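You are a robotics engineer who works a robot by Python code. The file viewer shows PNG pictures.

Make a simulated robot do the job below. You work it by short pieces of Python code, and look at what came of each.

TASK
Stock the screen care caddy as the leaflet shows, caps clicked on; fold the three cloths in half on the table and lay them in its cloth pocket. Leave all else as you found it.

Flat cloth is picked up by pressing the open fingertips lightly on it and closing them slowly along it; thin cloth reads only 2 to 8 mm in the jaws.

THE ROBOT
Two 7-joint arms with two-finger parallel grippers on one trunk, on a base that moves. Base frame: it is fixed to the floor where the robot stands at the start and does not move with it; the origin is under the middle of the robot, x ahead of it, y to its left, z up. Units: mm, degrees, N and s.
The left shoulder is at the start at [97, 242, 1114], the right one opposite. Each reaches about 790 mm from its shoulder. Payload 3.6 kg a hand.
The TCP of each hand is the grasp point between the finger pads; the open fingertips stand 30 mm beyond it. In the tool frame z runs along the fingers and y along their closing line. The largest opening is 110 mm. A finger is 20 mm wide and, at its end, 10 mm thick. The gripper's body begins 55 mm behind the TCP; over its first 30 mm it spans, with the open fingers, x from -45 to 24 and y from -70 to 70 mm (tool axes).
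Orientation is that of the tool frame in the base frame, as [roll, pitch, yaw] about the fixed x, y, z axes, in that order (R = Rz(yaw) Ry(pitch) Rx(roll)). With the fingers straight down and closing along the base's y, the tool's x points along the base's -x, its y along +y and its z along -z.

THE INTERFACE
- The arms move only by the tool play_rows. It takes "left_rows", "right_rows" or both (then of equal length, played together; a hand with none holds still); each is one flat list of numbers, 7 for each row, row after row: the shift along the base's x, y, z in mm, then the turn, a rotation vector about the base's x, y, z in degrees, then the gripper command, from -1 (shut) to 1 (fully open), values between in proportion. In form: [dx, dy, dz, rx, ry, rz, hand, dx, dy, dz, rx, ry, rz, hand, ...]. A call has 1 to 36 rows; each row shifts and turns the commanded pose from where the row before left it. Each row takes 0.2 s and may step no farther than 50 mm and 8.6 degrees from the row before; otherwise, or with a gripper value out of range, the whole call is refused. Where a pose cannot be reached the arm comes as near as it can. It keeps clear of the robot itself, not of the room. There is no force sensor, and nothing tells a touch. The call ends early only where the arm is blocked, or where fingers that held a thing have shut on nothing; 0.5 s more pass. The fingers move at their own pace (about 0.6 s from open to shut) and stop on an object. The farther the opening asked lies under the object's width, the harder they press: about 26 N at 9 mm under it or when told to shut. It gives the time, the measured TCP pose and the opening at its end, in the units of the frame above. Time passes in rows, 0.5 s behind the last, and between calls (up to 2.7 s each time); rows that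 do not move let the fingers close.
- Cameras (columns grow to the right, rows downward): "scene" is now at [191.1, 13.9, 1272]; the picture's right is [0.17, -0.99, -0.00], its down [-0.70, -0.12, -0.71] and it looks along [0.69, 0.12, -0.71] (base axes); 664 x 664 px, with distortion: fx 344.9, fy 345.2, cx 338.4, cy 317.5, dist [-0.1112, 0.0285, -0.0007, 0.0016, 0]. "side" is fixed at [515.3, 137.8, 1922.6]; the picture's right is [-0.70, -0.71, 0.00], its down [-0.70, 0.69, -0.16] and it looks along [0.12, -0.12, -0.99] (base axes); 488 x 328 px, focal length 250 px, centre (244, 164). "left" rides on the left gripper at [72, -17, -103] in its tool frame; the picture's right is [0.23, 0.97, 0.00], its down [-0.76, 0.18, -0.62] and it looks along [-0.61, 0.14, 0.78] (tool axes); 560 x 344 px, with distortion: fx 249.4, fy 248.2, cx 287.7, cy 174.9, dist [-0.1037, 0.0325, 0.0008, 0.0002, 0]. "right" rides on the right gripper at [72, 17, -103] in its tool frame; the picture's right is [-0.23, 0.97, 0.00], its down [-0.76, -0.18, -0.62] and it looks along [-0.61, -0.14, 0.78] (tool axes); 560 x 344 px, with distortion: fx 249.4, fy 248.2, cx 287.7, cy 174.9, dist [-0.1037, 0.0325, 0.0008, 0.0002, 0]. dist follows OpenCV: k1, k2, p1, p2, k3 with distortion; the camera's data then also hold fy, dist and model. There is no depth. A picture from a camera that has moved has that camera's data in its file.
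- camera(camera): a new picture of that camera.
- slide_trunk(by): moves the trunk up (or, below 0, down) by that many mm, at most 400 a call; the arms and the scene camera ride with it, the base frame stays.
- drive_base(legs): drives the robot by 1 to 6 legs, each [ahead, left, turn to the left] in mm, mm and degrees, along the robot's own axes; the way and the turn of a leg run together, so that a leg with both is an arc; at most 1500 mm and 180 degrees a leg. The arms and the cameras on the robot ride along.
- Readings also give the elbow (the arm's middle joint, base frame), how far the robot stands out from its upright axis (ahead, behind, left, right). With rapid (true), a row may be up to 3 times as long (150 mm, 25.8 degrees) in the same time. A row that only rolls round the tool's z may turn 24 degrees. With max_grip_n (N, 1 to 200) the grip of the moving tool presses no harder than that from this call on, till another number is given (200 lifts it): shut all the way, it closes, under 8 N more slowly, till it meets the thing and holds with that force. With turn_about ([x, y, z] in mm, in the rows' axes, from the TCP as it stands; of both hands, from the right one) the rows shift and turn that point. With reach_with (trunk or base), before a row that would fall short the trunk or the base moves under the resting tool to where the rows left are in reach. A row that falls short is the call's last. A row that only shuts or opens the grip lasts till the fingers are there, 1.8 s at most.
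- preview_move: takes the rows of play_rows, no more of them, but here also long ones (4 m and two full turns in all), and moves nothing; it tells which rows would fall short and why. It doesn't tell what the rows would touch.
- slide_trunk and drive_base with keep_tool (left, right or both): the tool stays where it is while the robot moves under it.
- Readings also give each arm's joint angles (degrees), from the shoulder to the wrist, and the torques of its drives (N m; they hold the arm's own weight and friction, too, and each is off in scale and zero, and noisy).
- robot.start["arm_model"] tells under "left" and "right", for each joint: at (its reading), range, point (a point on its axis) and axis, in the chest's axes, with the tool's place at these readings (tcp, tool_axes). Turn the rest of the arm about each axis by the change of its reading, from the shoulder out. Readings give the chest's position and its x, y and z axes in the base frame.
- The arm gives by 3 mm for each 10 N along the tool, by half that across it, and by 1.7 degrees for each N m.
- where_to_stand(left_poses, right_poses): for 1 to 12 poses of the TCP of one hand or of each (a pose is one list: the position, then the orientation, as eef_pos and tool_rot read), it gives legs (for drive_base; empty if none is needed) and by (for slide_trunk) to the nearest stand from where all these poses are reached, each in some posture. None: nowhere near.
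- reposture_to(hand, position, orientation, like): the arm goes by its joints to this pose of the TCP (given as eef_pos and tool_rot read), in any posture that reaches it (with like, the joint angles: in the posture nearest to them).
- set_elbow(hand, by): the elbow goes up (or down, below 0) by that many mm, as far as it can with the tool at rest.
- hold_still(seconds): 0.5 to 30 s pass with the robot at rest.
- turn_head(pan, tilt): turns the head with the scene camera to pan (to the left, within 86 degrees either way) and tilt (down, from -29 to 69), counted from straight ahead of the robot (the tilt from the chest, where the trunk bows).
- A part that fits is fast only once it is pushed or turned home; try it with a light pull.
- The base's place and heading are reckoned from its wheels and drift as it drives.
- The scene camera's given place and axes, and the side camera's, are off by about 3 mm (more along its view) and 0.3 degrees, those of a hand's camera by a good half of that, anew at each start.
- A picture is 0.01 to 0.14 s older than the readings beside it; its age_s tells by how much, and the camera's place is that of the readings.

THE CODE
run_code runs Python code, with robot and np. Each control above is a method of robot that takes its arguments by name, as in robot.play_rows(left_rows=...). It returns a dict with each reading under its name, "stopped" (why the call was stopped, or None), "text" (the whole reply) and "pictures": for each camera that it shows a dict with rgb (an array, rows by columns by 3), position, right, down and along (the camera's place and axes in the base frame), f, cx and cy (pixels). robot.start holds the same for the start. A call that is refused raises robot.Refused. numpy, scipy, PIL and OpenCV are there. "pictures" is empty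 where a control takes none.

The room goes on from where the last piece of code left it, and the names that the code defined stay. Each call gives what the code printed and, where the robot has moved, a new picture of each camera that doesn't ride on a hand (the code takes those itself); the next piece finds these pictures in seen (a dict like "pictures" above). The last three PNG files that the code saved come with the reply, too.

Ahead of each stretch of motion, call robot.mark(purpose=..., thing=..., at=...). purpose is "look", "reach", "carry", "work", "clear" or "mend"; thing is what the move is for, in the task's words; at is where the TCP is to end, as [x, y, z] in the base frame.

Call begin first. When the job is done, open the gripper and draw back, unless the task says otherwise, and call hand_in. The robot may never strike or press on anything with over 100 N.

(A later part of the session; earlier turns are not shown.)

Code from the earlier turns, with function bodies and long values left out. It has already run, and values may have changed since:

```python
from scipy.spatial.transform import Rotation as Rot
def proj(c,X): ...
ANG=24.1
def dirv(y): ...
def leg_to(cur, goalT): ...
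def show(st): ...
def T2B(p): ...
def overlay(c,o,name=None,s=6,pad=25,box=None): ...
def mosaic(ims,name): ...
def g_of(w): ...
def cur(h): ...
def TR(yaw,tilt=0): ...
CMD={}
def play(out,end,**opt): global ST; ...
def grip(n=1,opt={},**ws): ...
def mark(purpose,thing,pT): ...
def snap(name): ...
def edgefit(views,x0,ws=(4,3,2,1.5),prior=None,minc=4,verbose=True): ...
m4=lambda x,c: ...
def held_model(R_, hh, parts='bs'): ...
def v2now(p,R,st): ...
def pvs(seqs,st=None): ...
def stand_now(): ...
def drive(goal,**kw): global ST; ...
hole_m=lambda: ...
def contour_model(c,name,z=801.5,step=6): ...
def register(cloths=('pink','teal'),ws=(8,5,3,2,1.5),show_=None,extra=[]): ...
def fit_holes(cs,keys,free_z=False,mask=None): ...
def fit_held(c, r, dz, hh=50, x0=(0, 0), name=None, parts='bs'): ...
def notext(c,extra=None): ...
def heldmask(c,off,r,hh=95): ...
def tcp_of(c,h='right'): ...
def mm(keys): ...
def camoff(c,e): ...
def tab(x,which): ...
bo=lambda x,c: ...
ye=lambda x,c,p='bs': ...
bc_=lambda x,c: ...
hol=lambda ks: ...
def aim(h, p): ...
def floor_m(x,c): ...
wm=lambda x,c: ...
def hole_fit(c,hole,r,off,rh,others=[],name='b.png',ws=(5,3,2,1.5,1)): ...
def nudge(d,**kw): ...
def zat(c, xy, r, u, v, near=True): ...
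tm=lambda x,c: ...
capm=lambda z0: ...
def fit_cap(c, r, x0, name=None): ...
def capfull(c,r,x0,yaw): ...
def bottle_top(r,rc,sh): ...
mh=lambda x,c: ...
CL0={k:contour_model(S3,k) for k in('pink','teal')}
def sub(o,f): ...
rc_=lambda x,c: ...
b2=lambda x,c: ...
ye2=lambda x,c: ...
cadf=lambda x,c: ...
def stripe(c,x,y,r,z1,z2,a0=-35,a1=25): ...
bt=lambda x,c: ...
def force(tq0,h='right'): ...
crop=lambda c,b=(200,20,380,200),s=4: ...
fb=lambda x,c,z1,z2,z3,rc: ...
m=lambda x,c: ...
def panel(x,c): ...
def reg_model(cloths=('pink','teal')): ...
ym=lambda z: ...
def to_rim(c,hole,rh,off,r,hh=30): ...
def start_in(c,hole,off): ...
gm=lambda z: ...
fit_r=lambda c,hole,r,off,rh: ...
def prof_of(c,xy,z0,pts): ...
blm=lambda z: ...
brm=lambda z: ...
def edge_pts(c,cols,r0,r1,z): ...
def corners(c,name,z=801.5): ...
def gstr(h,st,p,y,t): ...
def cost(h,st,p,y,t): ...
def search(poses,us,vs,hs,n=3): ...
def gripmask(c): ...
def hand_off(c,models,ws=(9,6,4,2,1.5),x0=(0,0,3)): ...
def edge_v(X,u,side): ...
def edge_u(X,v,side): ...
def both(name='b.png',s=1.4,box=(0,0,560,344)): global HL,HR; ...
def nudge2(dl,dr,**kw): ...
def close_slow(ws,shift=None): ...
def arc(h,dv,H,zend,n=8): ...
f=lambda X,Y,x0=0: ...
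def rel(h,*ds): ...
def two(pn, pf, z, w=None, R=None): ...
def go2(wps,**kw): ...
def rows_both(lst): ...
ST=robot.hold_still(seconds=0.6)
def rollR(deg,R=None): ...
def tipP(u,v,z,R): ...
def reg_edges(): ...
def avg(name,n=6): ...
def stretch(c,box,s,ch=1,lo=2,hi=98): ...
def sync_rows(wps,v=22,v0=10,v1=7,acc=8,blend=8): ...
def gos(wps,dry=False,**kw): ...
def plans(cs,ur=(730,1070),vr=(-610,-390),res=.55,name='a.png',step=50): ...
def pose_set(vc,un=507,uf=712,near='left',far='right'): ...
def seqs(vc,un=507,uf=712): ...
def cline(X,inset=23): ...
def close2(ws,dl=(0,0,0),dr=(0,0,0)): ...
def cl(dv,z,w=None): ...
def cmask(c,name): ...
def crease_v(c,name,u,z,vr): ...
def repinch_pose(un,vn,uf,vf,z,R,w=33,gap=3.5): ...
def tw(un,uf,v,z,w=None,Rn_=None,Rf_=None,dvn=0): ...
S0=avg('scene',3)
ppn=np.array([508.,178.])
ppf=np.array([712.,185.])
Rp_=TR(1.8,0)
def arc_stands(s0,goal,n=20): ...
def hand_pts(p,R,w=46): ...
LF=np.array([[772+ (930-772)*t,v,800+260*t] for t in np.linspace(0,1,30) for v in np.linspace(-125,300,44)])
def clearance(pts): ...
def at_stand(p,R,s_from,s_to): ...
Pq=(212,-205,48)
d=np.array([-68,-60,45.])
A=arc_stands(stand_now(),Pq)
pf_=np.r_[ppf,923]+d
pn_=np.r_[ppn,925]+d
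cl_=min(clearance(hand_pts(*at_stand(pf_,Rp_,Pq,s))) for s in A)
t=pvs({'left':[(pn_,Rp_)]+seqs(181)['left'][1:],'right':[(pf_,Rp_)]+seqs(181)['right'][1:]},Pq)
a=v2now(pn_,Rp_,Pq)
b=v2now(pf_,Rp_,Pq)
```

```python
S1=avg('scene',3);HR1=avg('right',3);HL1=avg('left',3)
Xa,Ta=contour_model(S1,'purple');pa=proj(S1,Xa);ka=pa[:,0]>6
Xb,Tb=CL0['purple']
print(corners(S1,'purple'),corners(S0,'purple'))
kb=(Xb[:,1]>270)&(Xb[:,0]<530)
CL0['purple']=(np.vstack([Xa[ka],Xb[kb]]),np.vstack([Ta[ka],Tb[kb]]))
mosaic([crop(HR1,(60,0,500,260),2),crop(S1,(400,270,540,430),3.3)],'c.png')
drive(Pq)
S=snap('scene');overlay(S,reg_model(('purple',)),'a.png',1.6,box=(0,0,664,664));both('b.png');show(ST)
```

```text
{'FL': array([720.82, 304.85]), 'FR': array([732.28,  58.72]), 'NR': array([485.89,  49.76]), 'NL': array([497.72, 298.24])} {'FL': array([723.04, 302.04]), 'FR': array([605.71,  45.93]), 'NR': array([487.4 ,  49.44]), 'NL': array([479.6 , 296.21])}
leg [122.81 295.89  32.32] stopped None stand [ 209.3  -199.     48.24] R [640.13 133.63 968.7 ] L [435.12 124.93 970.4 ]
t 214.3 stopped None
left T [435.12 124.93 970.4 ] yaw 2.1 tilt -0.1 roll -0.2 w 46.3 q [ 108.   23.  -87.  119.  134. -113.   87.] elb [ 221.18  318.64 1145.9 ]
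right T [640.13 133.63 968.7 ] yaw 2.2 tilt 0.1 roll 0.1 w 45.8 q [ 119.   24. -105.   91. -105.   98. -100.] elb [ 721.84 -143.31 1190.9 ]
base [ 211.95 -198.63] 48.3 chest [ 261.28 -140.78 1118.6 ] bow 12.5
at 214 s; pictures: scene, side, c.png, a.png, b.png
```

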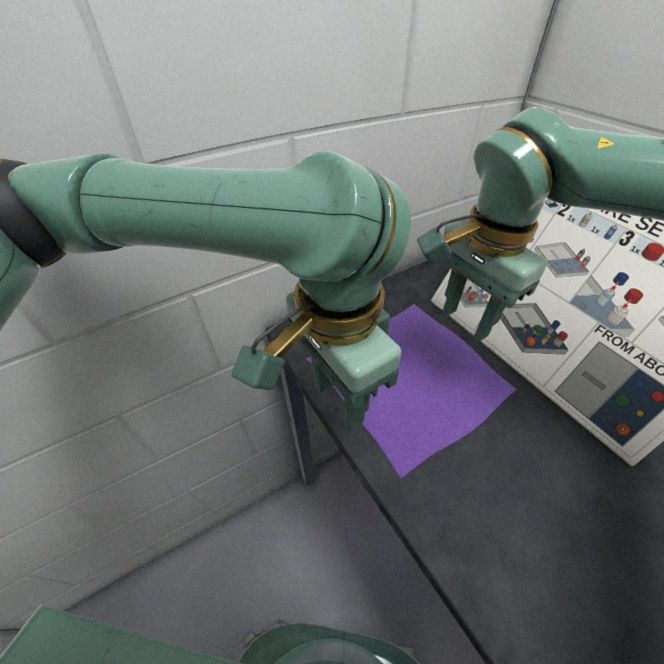

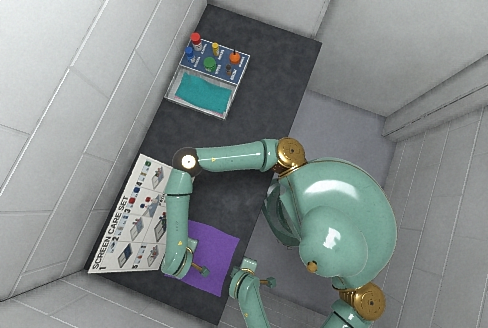

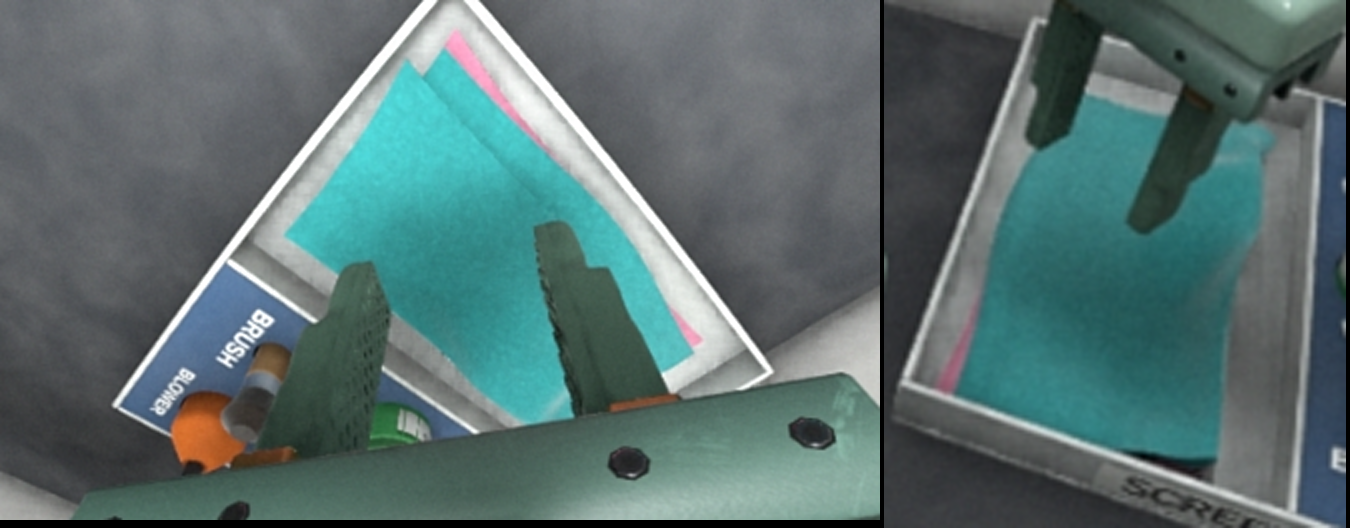

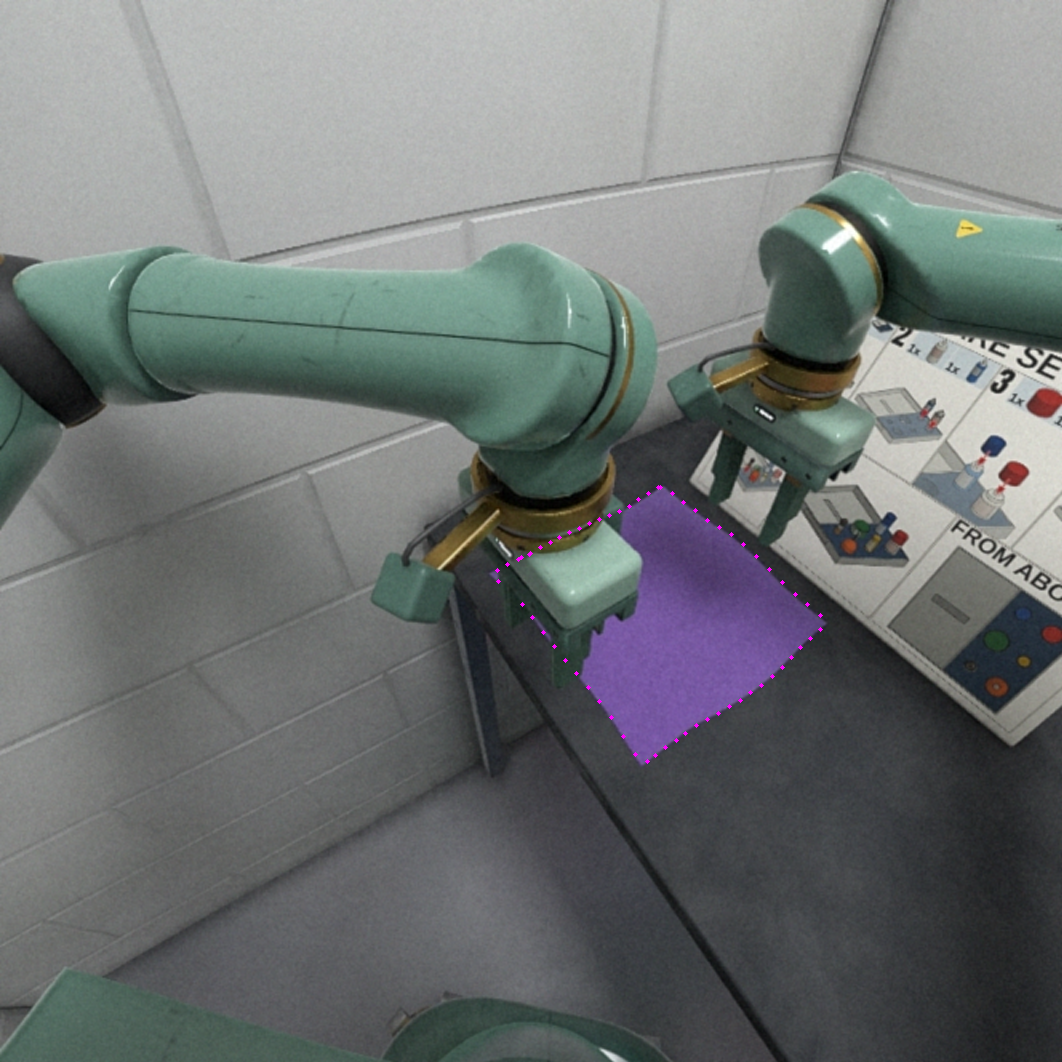

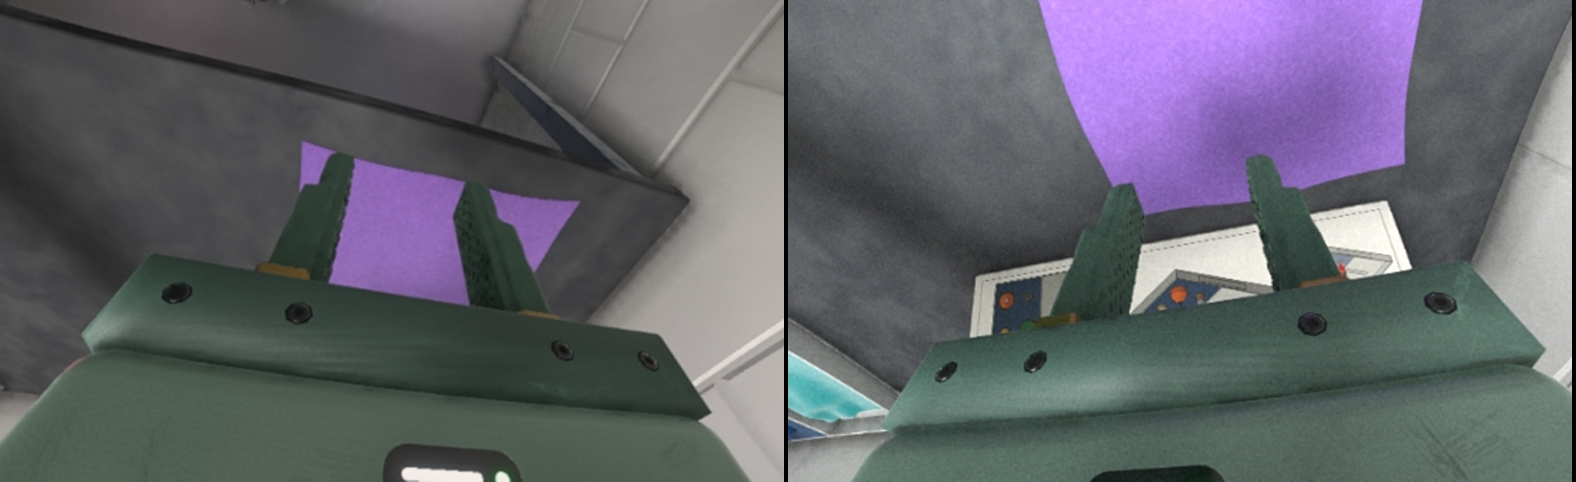

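```python
S=register(cloths=('purple',))
HL=avg('left',3);HR=avg('right',3)
xL,iL=hand_off(HL,[CL0['purple']]);xR,iR=hand_off(HR,[CL0['purple']]);print(xL,xR)
mosaic([iL,iR],'a.png')
X=CL0['purple'][0];pn,pf=cline(X,22);print(pn,pf,[round(edge_v(X,u,1)-edge_v(X,u,-1),1) for u in(pn[0],pf[0])])
plans(((HL,803.5),(HR,804),(S,801.5)),(450,780),(20,340),.62,'b.png')
```

```text
n 56 inl 36 med 0.40
drift step [ 1.38 -0.39  0.07] stand [ 210.4  -199.91   48.3 ]
  n 21 inl 17 med 0.11
  n 27 inl 24 med 0.17
[5.78 6.57 1.01] [ 1.61 -2.19 -0.53]
code73:20: RuntimeWarning: Mean of empty slice.
  k=(np.abs(X[:,1]-v)<8)&(side*(X[:,0]-X[:,0].mean())>80);return X[k,0].mean()
numpy/_core/_methods.py:144: RuntimeWarning: invalid value encountered in scalar divide
  ret = ret.dtype.type(ret / rcount)
code73:18: RuntimeWarning: Mean of empty slice.
  k=(np.abs(X[:,0]-u)<8)&(side*(X[:,1]-X[:,1].mean())>80);return X[k,1].mean()
[nan nan] [717.15 179.57] [np.float64(nan), np.float64(251.7)]
at 214 s; pictures: a.png, t.png, b.png
```

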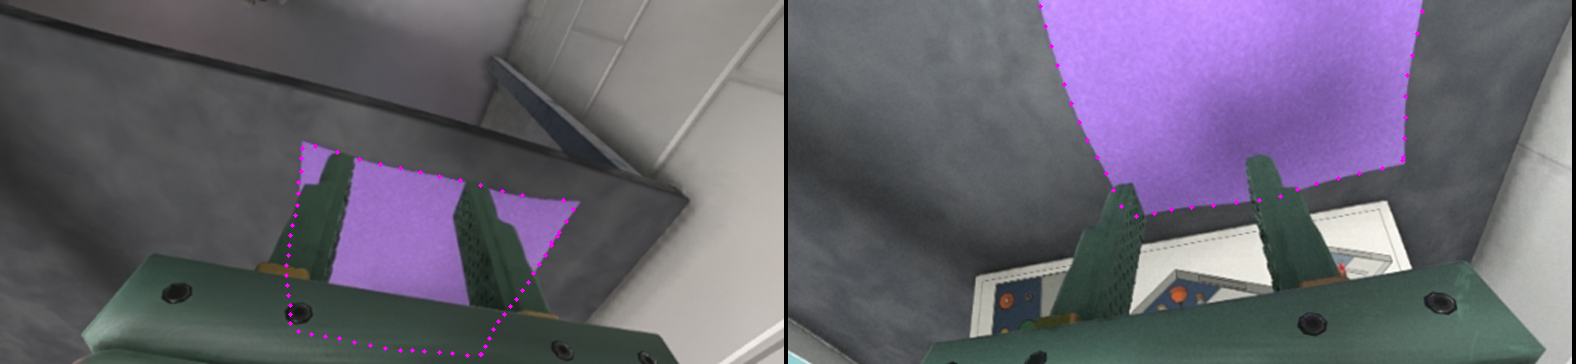

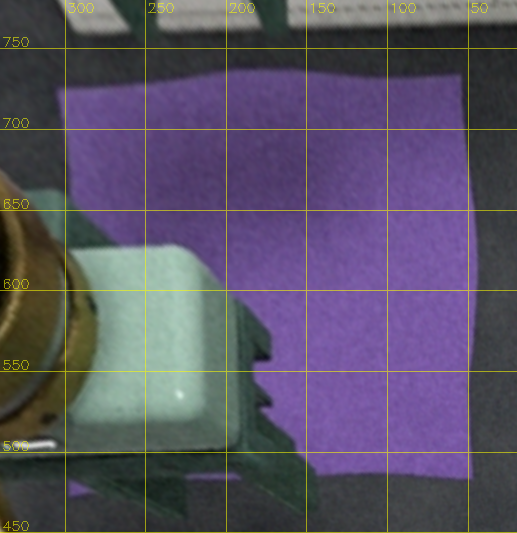

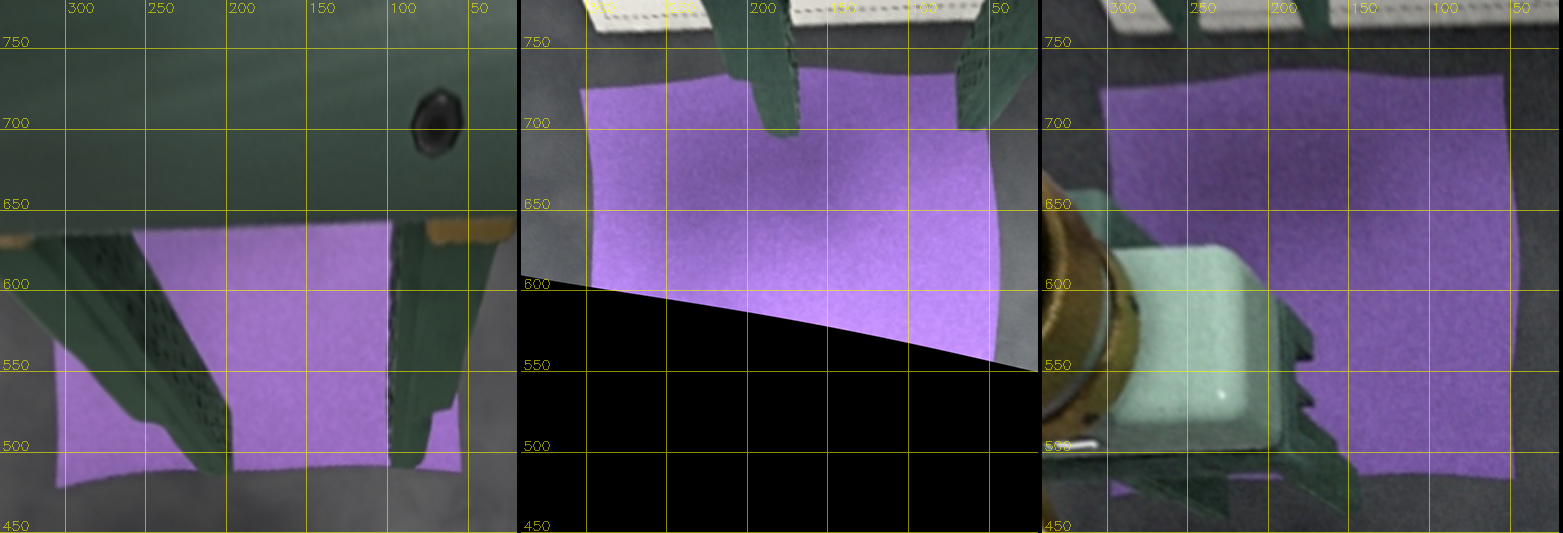

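```python
oL=xL.copy();oR=xR.copy()
pn2=np.array([513,180.3])-oL[:2];pf2=np.array([714,176.8])-oR[:2]
yw=np.degrees(np.arctan2(pf2[1]-pn2[1],pf2[0]-pn2[0]));Rt=TR(yw,0);RR=(Rt,Rt);nv=dirv(yw+90)[:2];print(yw)
gos([two(pn2-[6,4],pf2-[6,4],42,46,RR),two(pn2,pf2,22,46,RR),two(pn2,pf2,-2.3,46,RR)],v=30,v0=12,v1=4,acc=9,blend=7)
both('b.png',1.4)
```

```text
1.46972637127686
left 9 rows; at [513.14 179.49 834.3 ] err [ 0.14 -0.81  2.6 ] rot err [0.4  0.11 0.21] w 46.3 q [  87.   16.  -87.   94.  110. -109.   66.] elb [ 249.  293. 1035.]
right 9 rows; at [714.36 175.7  831.5 ] err [ 0.36 -1.1   2.1 ] rot err [-0.    0.2  -0.09] w 45.8 q [ 102.   17. -109.   64. -107.   86. -112.] elb [ 706. -102. 1103.]
at 216 s; pictures: scene, side, b.png
```

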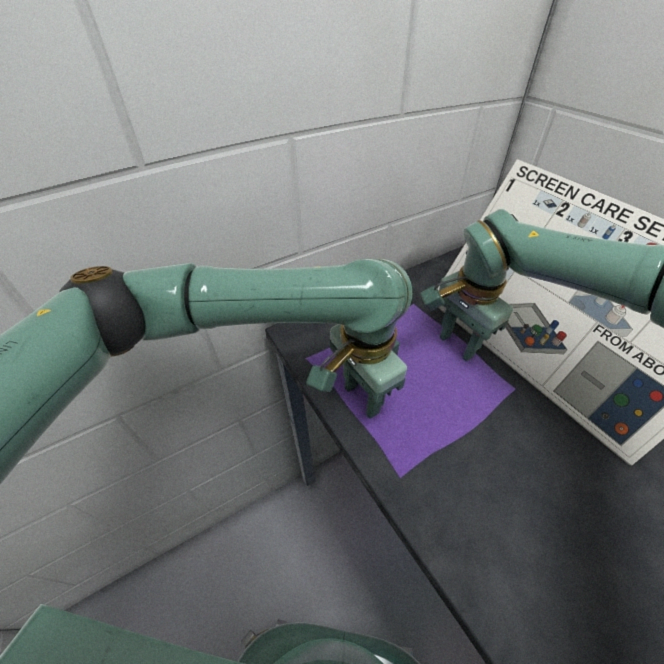

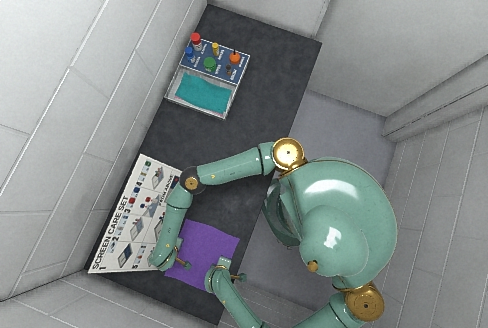

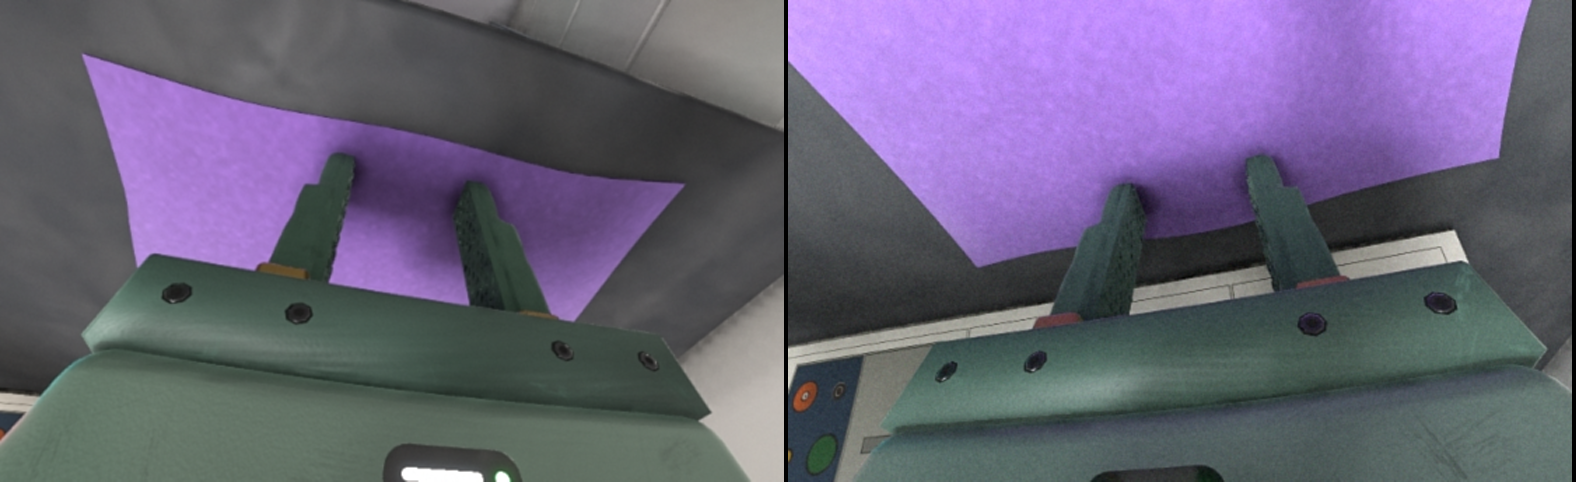

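```python
mark('work','purple cloth',CMD['right'][0])
close2([42,36,30,24,18,12,6,0,0])
both('b.png',1.4)
```

```text
left 9 rows; at [513.53 179.65 834.3 ] err [ 0.53 -0.65  2.6 ] rot err [ 0.3  -0.19 -0.09] w 2.3 q [  87.   16.  -87.   94.  110. -109.   65.] elb [ 248.  294. 1034.]
right 9 rows; at [714.16 176.   831.6 ] err [ 0.16 -0.8   2.2 ] rot err [ 0.   -0.1  -0.09] w 2.5 q [ 102.   16. -109.   64. -107.   86. -112.] elb [ 706. -102. 1103.]
at 220 s; pictures: scene, side, b.png
```

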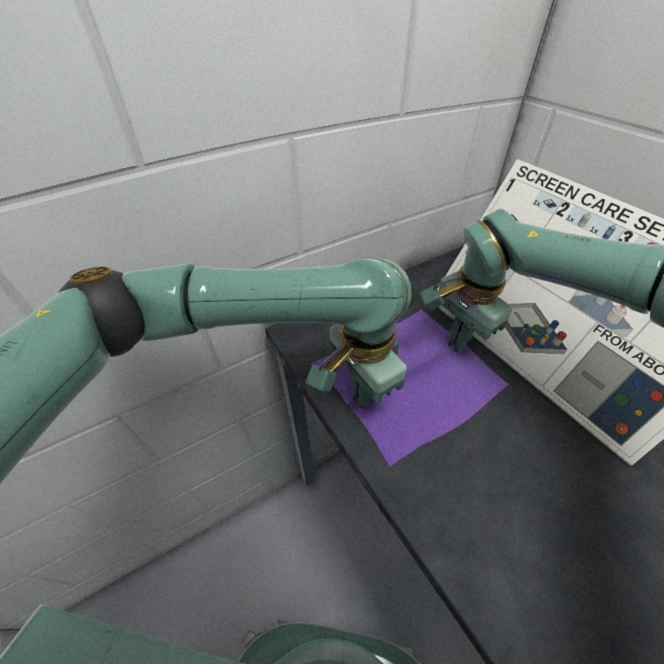

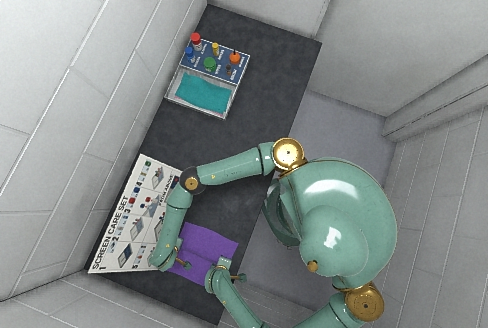

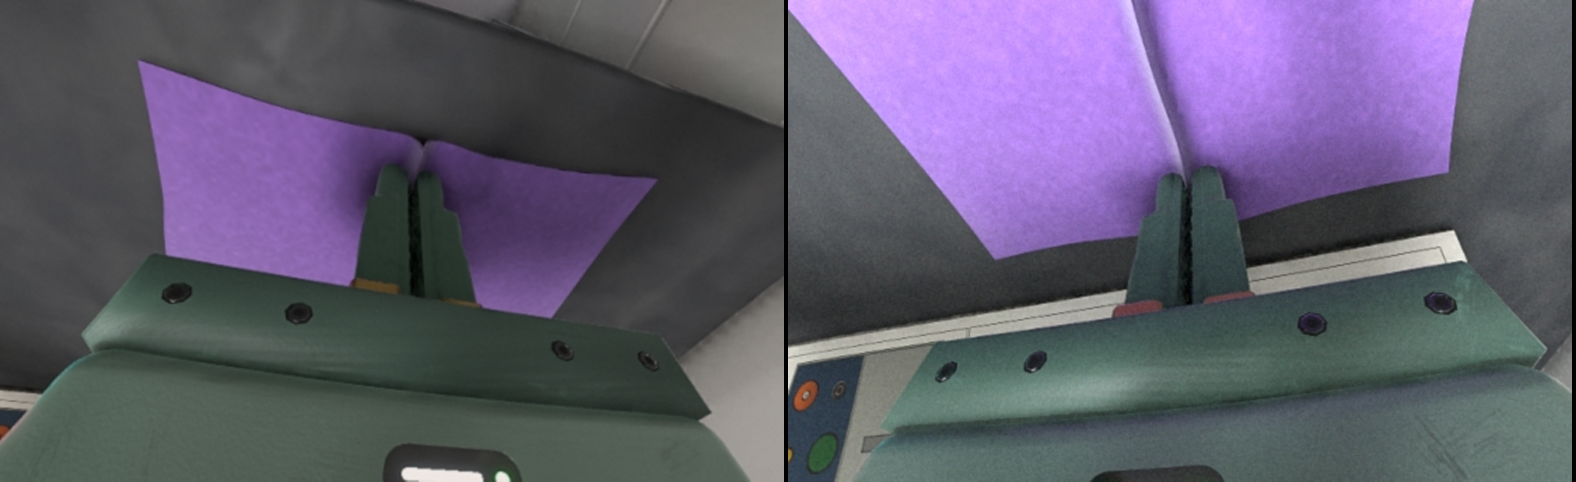

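```python
mark('work','purple cloth',cl(-145,8)[1][0])
gos([cl(1,60),cl(1,118),cl(-15,117),cl(-38,108),cl(-72,70),cl(-112,30),cl(-145,8)],v=21,v0=8,v1=7,acc=8,blend=6)
both('b.png',1.4);D=snap('side');plans(((HL,804),(HR,803),(D,802)),(450,780),(-30,190),.55)
```

```text
left 17 rows; at [516.15  35.67 841.8 ] err [-0.57  0.32 -0.2 ] rot err [ 0.11 -0.3  -0.09] w 2.3 q [  90.    1.  -94.  101.  111. -106.   87.] elb [ 316.  245. 1049.]
right 17 rows; at [717.19  31.96 839.9 ] err [-0.53  0.11  0.2 ] rot err [-0.1   0.1  -0.09] w 2.5 q [ 108.   44. -113.  102. -114.   84. -100.] elb [ 764. -237. 1127.]
at 224 s; pictures: scene, side, b.png, t.png, a.png
```

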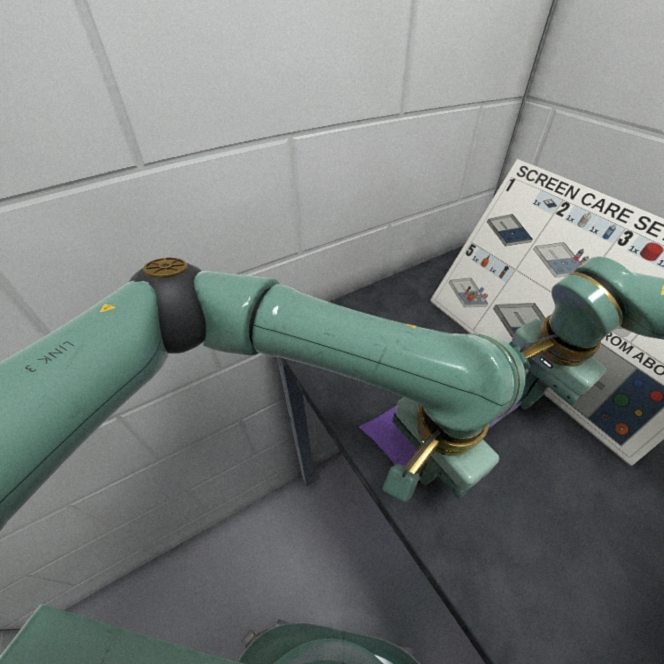

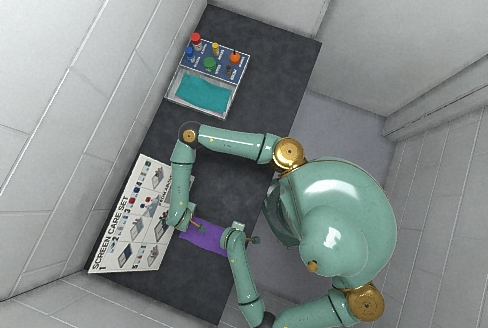

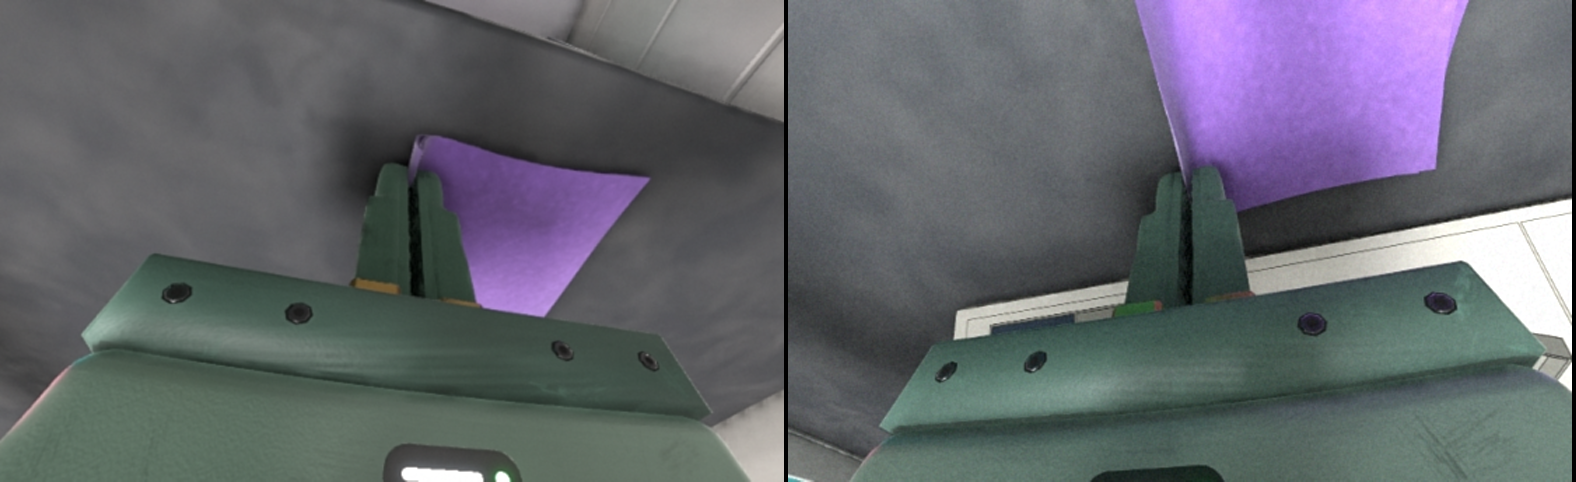

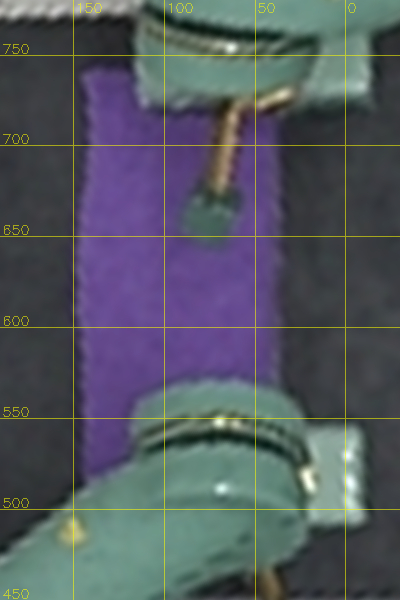

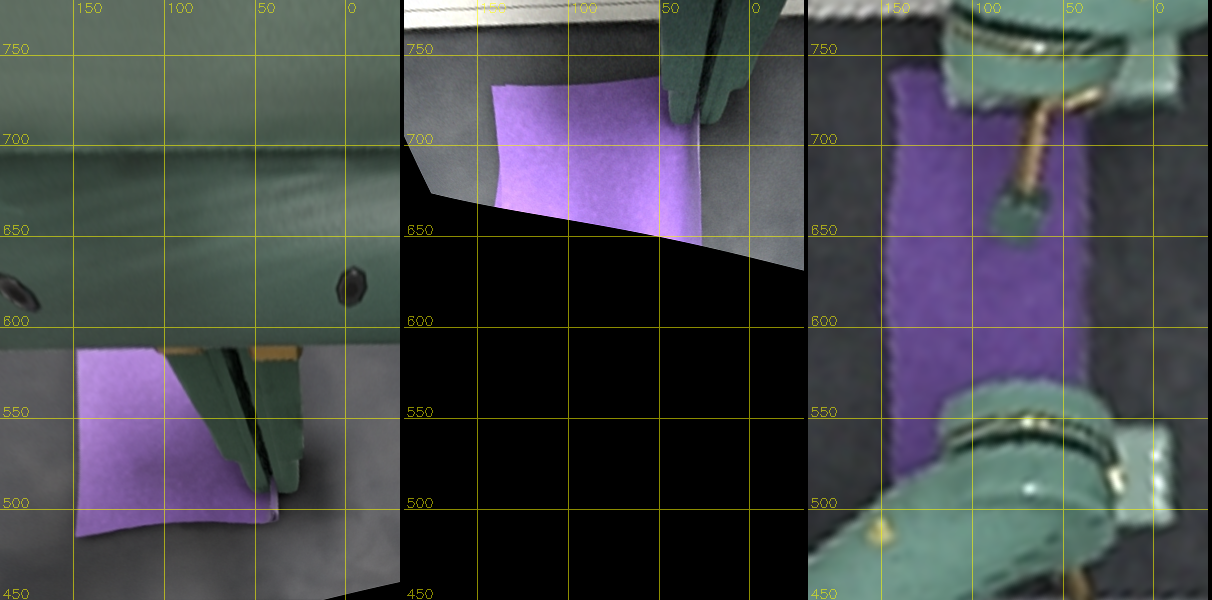

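```python
mark('clear','purple cloth',CMD['right'][0]+[0,-10,22])
rows_both([((0,-3,0),14),((0,-4,2),28),((0,-3,7),34),((0,0,9),34),((0,0,4),34)])
both('b.png',2.4,(130,20,460,220));D=snap('side');plans(((HL,804),(HR,803),(D,802)),(450,780),(-30,190),.55)
vn=crease_v(HL,'purple',508,805,(12,55))[0];vf=crease_v(HR,'purple',712,804,(2,35))[0];print(vn,vf)
```

```text
left 5 rows; at [516.53  25.65 863.4 ] err [-0.19  0.31 -0.6 ] rot err [ 0.1  -0.2  -0.09] w 34.5 q [  94.   -0.  -94.  101.  115. -107.   90.] elb [ 323.  241. 1067.]
right 5 rows; at [717.26  21.74 862.1 ] err [-0.45 -0.11  0.4 ] rot err [-0.2   0.09 -0.09] w 33.9 q [ 111.   46. -113.  105. -114.   86. -100.] elb [ 765. -250. 1139.]
21.5 13.5
at 226 s; pictures: scene, side, b.png, t.png, a.png
```

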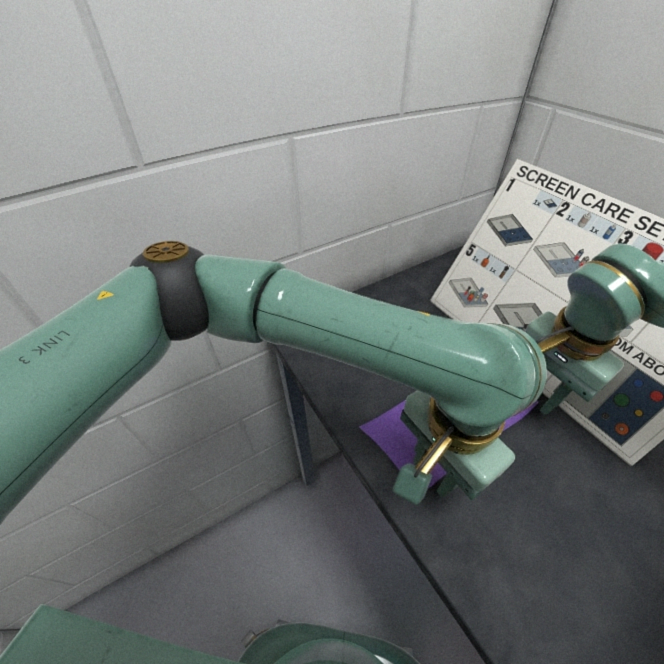

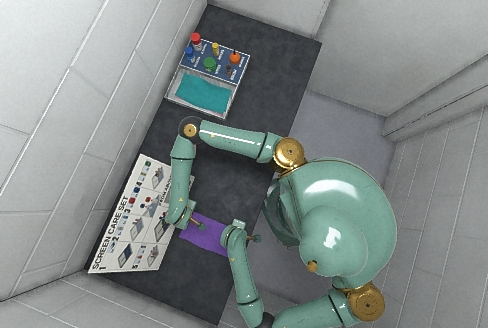

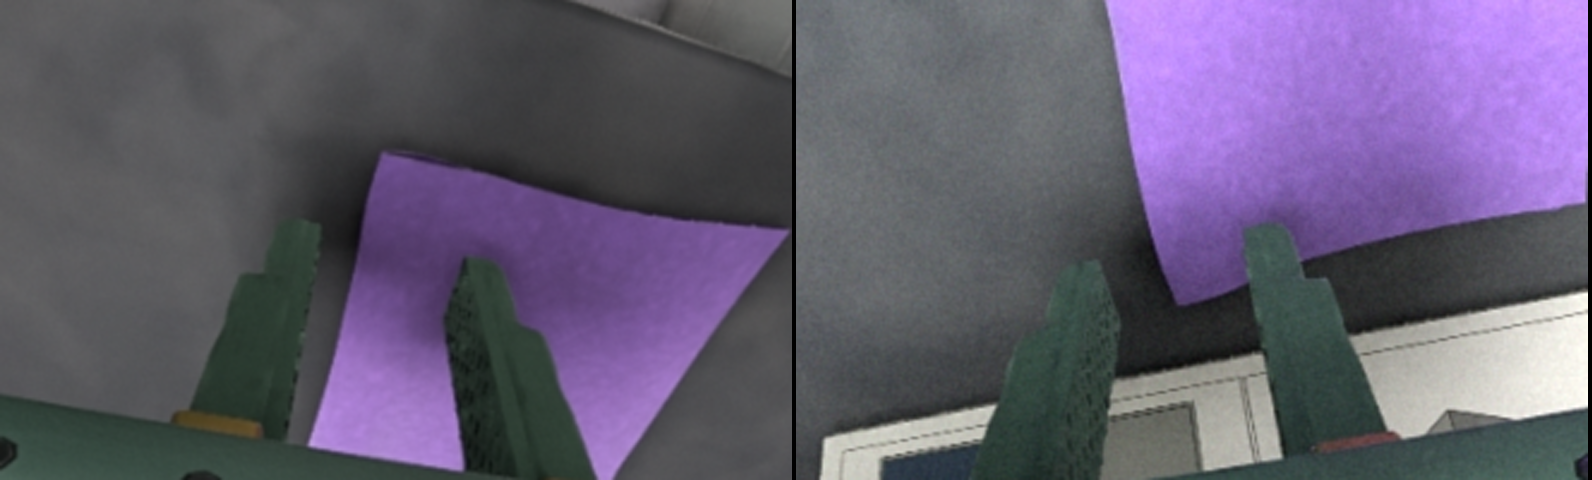

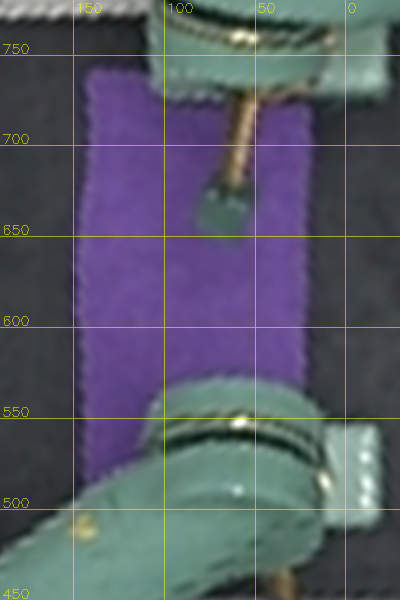

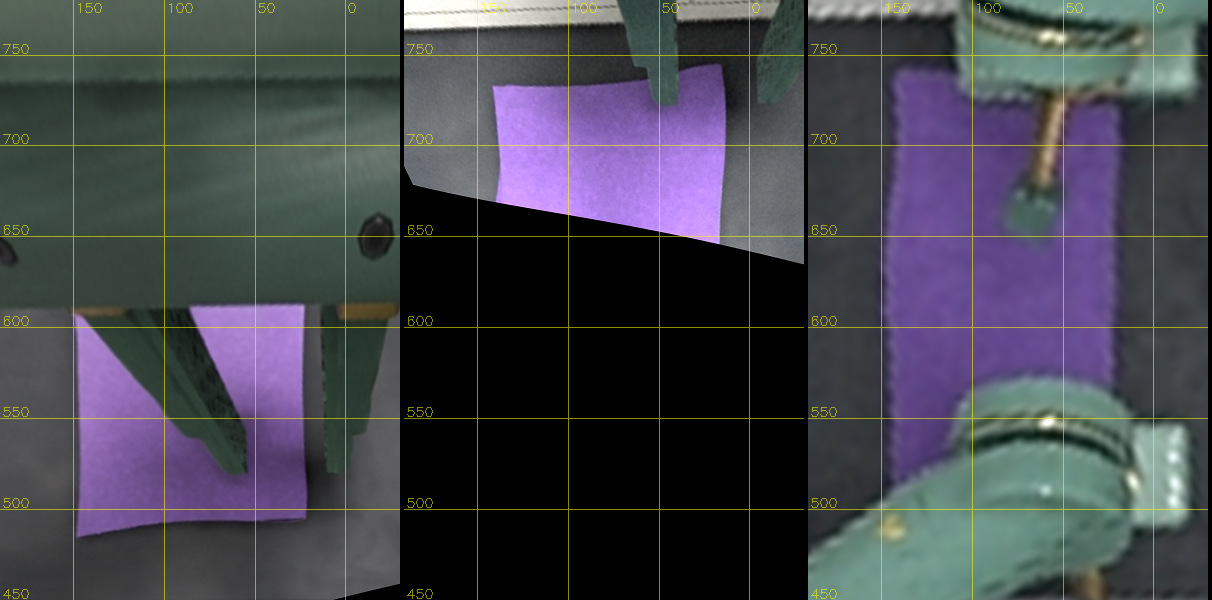

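```python
Rr=rollR(3,Rt)
W=[repinch_pose(517,22,718,13.5,14,Rr,34),repinch_pose(517,22,718,13.5,-2.4,Rr,34)]
mark('reach','purple cloth',W[-1][1][0])
gos(W,v=13,v0=9,v1=4,acc=6,blend=5)
e=[cur(h)[0][2]-CMD[h][0][2] for h in('left','right')];print(e)
if min(e)>1.2 and max(e)<4:
    rows_both([((0,2.5,0),29),((0,2.5,0),24),((0,3,0),18),((0,3,0),12),((0,3,0),6),((0,1.5,0),0),((0,0,0),0)])
both('b.png',2.4,(130,20,460,220))
```

```text
left 4 rows; at [516.67  34.05 833.4 ] err [-0.33  0.15  1.8 ] rot err [ 0.5  -0.11 -0.19] w 34.7 q [  91.   -1.  -96.  100.  110. -108.   90.] elb [ 323.  236. 1049.]
right 4 rows; at [717.3   25.19 831.2 ] err [-0.7  -0.21  1.9 ] rot err [-0.    0.08 -0.19] w 33.7 q [ 106.   46. -112.  105. -116.   80.  -97.] elb [ 767. -253. 1118.]
[np.float64(1.7999999999997272), np.float64(1.8999999999997499)]
left 7 rows; at [516.42  48.02 834.3 ] err [-0.58 -1.38  2.7 ] rot err [-0.2  -0.13 -0.19] w 3.6 q [  91.    1.  -96.  100.  110. -108.   87.] elb [ 314.  246. 1048.]
right 7 rows; at [716.58  38.82 831.6 ] err [-1.42 -2.08  2.3 ] rot err [ 0.   -0.02 -0.29] w 8.3 q [ 106.   44. -112.  102. -116.   80.  -97.] elb [ 765. -239. 1118.]
at 229 s; pictures: scene, side, b.png
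```

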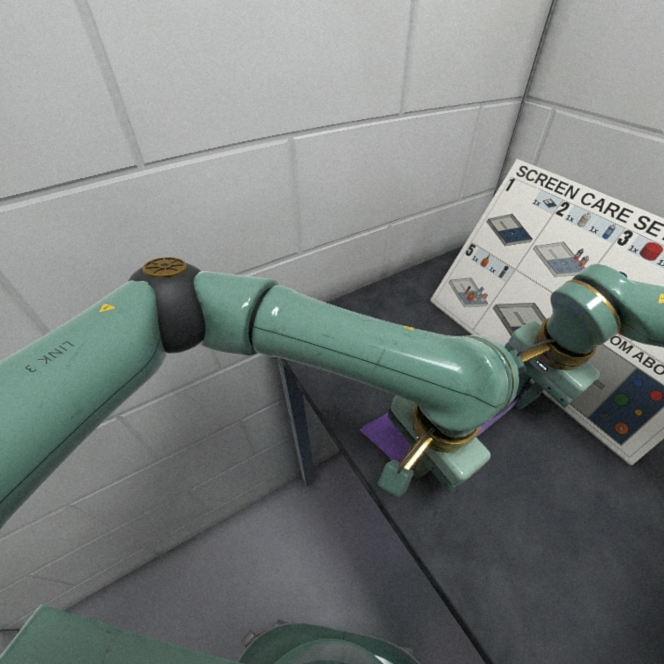

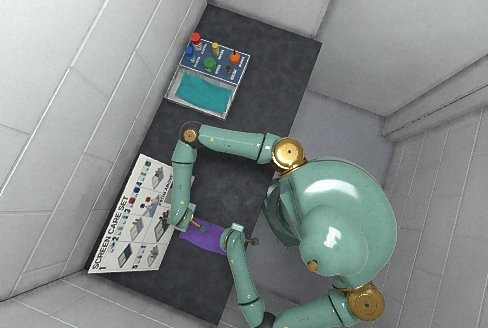

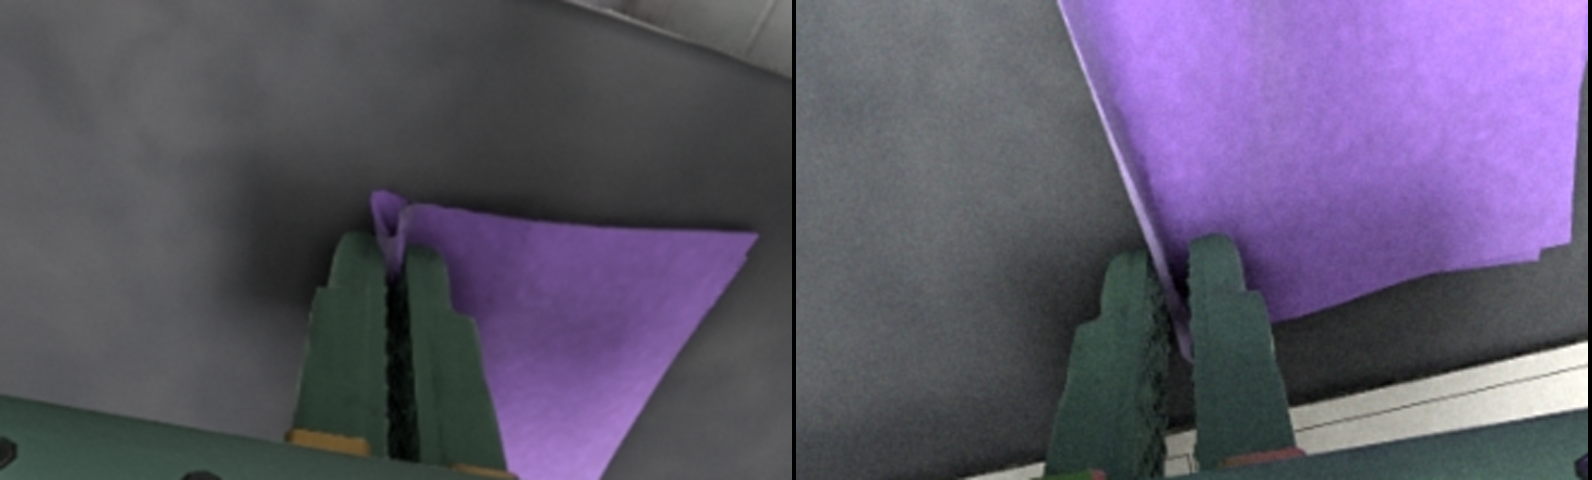

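```python
K2=(262,-515,15)
s0=stand_now();A=arc_stands(s0,K2);print(A[:,0].max())
def cloth_pts(pn_,pf_,L=125):
    e=(pf_-pn_)/np.linalg.norm(pf_-pn_);n=np.array([-e[1],e[0],0])
    return np.array([pn_+e*t+n*s+[0,0,-30-z] for t in(-25,100,235) for s in(-15,25) for z in np.linspace(0,L,5)])
for un,vn_,yk,z in[(630,-365,0,990),(600,-365,0,990),(590,-365,0,1000),(590,-350,-10,1000),(600,-350,-15,1000),(575,-370,0,1000)]:
    pn_=np.array([un,vn_,z+2.]);pf_=np.array([un,vn_,z*1.])+198*dirv(yk-1);Rk=TR(yk,0)
    cs=[]
    for s in A:
        a_,Ra=at_stand(pn_,Rk,K2,s);b_,Rb=at_stand(pf_,Rk,K2,s)
        cs.append((clearance(hand_pts(b_,Rb,4)),clearance(cloth_pts(a_,b_))))
    a=v2now(pn_,Rk,K2);b=v2now(pf_,Rk,K2)
    print(un,vn_,yk,z,np.round(np.min(cs,0)),np.round(a[0]),np.round(b[0]),gstr('left',s0,a[0],0,0),gstr('right',s0,b[0],0,0),pvs({'left':[a],'right':[b]}))
```

```text
266.4497310437625
630 -365 0 990 [62.  4.] [436. 126. 992.] [603. 232. 990.] l d360 ab18 bend96 E(220,316) r d546 ab-2 bend96 E(655,-51) ok
600 -365 0 990 [88.  4.] [411. 109. 992.] [578. 215. 990.] l d333 ab19 bend96 E(214,319) r d524 ab0 bend96 E(664,-59) ok
590 -365 0 1000 [101.  15.] [ 402.  104. 1002.] [ 570.  210. 1000.] l d326 ab19 bend97 E(212,319) r d518 ab1 bend97 E(665,-61) ok
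590 -350 -10 1000 [104.  18.] [ 394.  116. 1002.] [ 577.  192. 1000.] l d321 ab22 bend97 E(196,325) r d502 ab5 bend97 E(680,-76) ok
600 -350 -15 1000 [99. 13.] [ 402.  122. 1002.] [ 591.  181. 1000.] l d330 ab22 bend97 E(198,324) r d496 ab8 bend97 E(691,-88) ok
575 -370 0 1000 [114.  27.] [ 392.   92. 1002.] [ 560.  197. 1000.] l d314 ab19 bend97 E(215,317) r d504 ab2 bend97 E(671,-67) ok
at 229 s; pictures: scene, side
```

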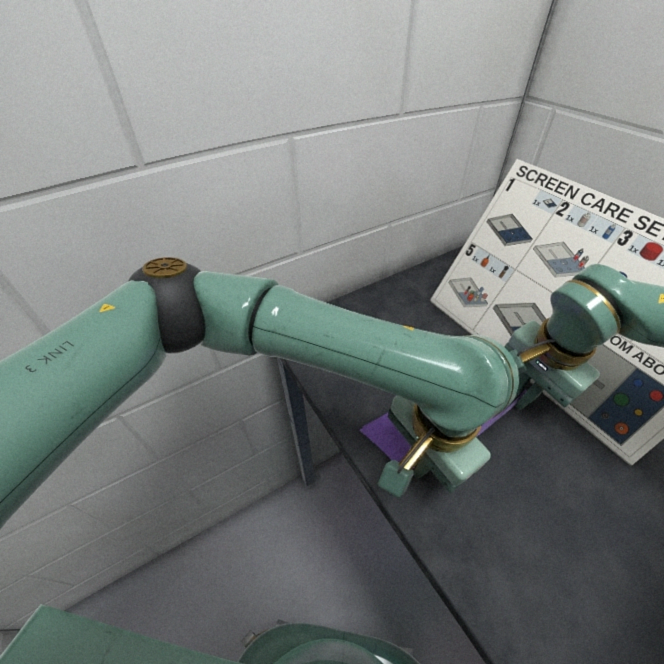

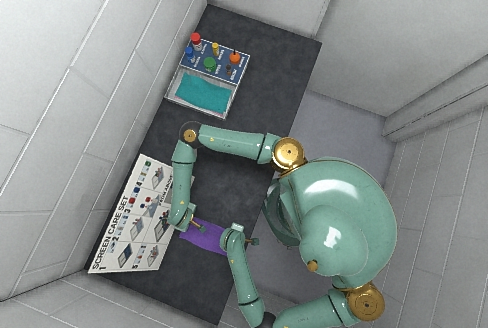

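```python
def arc2(s0,goal,n=14):
    b=T2B([s0[0],s0[1],0]);lg=leg_to([b[0],b[1],s0[2]+ANG],goal);o=[np.array(s0,float)]
    for i in range(n):
        h=np.radians(o[-1][2]+lg[2]/n/2);o.append(o[-1]+[(lg[0]*np.cos(h)-lg[1]*np.sin(h))/n,(lg[0]*np.sin(h)+lg[1]*np.cos(h))/n,lg[2]/n])
    return np.array(o),lg
for M in[(210,-420,44),(205,-450,42),(200,-440,38)]:
  A1,l1=arc2(s0,M);A2,l2=arc2(np.array(M,float),K2);A=np.vstack([A1,A2])
  for un,vn_,yk,z in[(655,-380,-10,995),(650,-385,0,995),(660,-385,-15,995)]:
    pn_=np.array([un,vn_,z+2.]);pf_=np.array([un,vn_,z*1.])+198*dirv(yk-1);Rk=TR(yk,0)
    cs=[]
    for s in A:
        a_,Ra=at_stand(pn_,Rk,K2,s);b_,Rb=at_stand(pf_,Rk,K2,s)
        cs.append((clearance(hand_pts(b_,Rb,4)),clearance(cloth_pts(a_,b_))))
    a=v2now(pn_,Rk,K2);b=v2now(pf_,Rk,K2)
    print(M,A[:,0].max().round(),un,vn_,yk,z,np.round(np.min(cs,0)),np.round(a[0]),np.round(b[0]),np.round(pf_))
```

```text
(210, -420, 44) 262.0 655 -380 -10 995 [95. 17.] [465. 127. 997.] [648. 202. 995.] [ 849. -418.  995.]
(210, -420, 44) 262.0 650 -385 0 995 [92. 11.] [463. 120. 997.] [631. 226. 995.] [ 848. -388.  995.]
(210, -420, 44) 262.0 660 -385 -15 995 [98. 14.] [472. 126. 997.] [661. 184. 995.] [ 850. -440.  995.]
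(205, -450, 42) 262.0 655 -380 -10 995 [109.  28.] [465. 127. 997.] [648. 202. 995.] [ 849. -418.  995.]
(205, -450, 42) 262.0 650 -385 0 995 [104.  22.] [463. 120. 997.] [631. 226. 995.] [ 848. -388.  995.]
(205, -450, 42) 262.0 660 -385 -15 995 [112.  31.] [472. 126. 997.] [661. 184. 995.] [ 850. -440.  995.]
(200, -440, 38) 262.0 655 -380 -10 995 [110.  28.] [465. 127. 997.] [648. 202. 995.] [ 849. -418.  995.]
(200, -440, 38) 262.0 650 -385 0 995 [105.  22.] [463. 120. 997.] [631. 226. 995.] [ 848. -388.  995.]
(200, -440, 38) 262.0 660 -385 -15 995 [114.  31.] [472. 126. 997.] [661. 184. 995.] [ 850. -440.  995.]
at 229 s; pictures: none, as the robot has not moved
```

```python
for M in[None,(200,-450,40)]:
  if M: A1,l1=arc2(s0,M);A2,l2=arc2(np.array(M,float),K2);A=np.vstack([A1,A2])
  else: A,l1=arc2(s0,K2,28)
  for un,vn_,yk,z in[(645,-390,-12,1020),(620,-400,-12,1040),(600,-400,-12,1030),(600,-390,-20,1030)]:
    pn_=np.array([un,vn_,z+2.]);pf_=np.array([un,vn_,z*1.])+198*dirv(yk-1);Rk=TR(yk,0)
    cs=[]
    for s in A:
        a_,Ra=at_stand(pn_,Rk,K2,s);b_,Rb=at_stand(pf_,Rk,K2,s)
        cs.append((clearance(hand_pts(b_,Rb,4)),clearance(cloth_pts(a_,b_))))
    a=v2now(pn_,Rk,K2);b=v2now(pf_,Rk,K2)
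    print(M,A[:,0].max().round(),un,vn_,yk,z,np.round(np.min(cs,0)),np.round(a[0]),np.round(b[0]),np.round(pf_),pvs({'left':[a],'right':[b]}))
```

```text
None 266.0 645 -390 -12 1020 [69.  4.] [ 462.  113. 1022.] [ 648.  182. 1020.] [ 838. -435. 1020.] ok
None 266.0 620 -400 -12 1040 [101.  13.] [ 447.   91. 1042.] [ 632.  160. 1040.] [ 813. -445. 1040.] ok
None 266.0 600 -400 -12 1030 [113.  24.] [ 430.   80. 1032.] [ 616.  149. 1030.] [ 793. -445. 1030.] ok
None 266.0 600 -390 -20 1030 [119.  30.] [ 424.   89. 1032.] [ 618.  131. 1030.] [ 785. -461. 1030.] ok
(200, -450, 40) 262.0 645 -390 -12 1020 [137.  55.] [ 462.  113. 1022.] [ 648.  182. 1020.] [ 838. -435. 1020.] ok
(200, -450, 40) 262.0 620 -400 -12 1040 [170.  87.] [ 447.   91. 1042.] [ 632.  160. 1040.] [ 813. -445. 1040.] ok
(200, -450, 40) 262.0 600 -400 -12 1030 [183. 100.] [ 430.   80. 1032.] [ 616.  149. 1030.] [ 793. -445. 1030.] ok
(200, -450, 40) 262.0 600 -390 -20 1030 [192. 110.] [ 424.   89. 1032.] [ 618.  131. 1030.] [ 785. -461. 1030.] ok
at 229 s; pictures: scene, side
```

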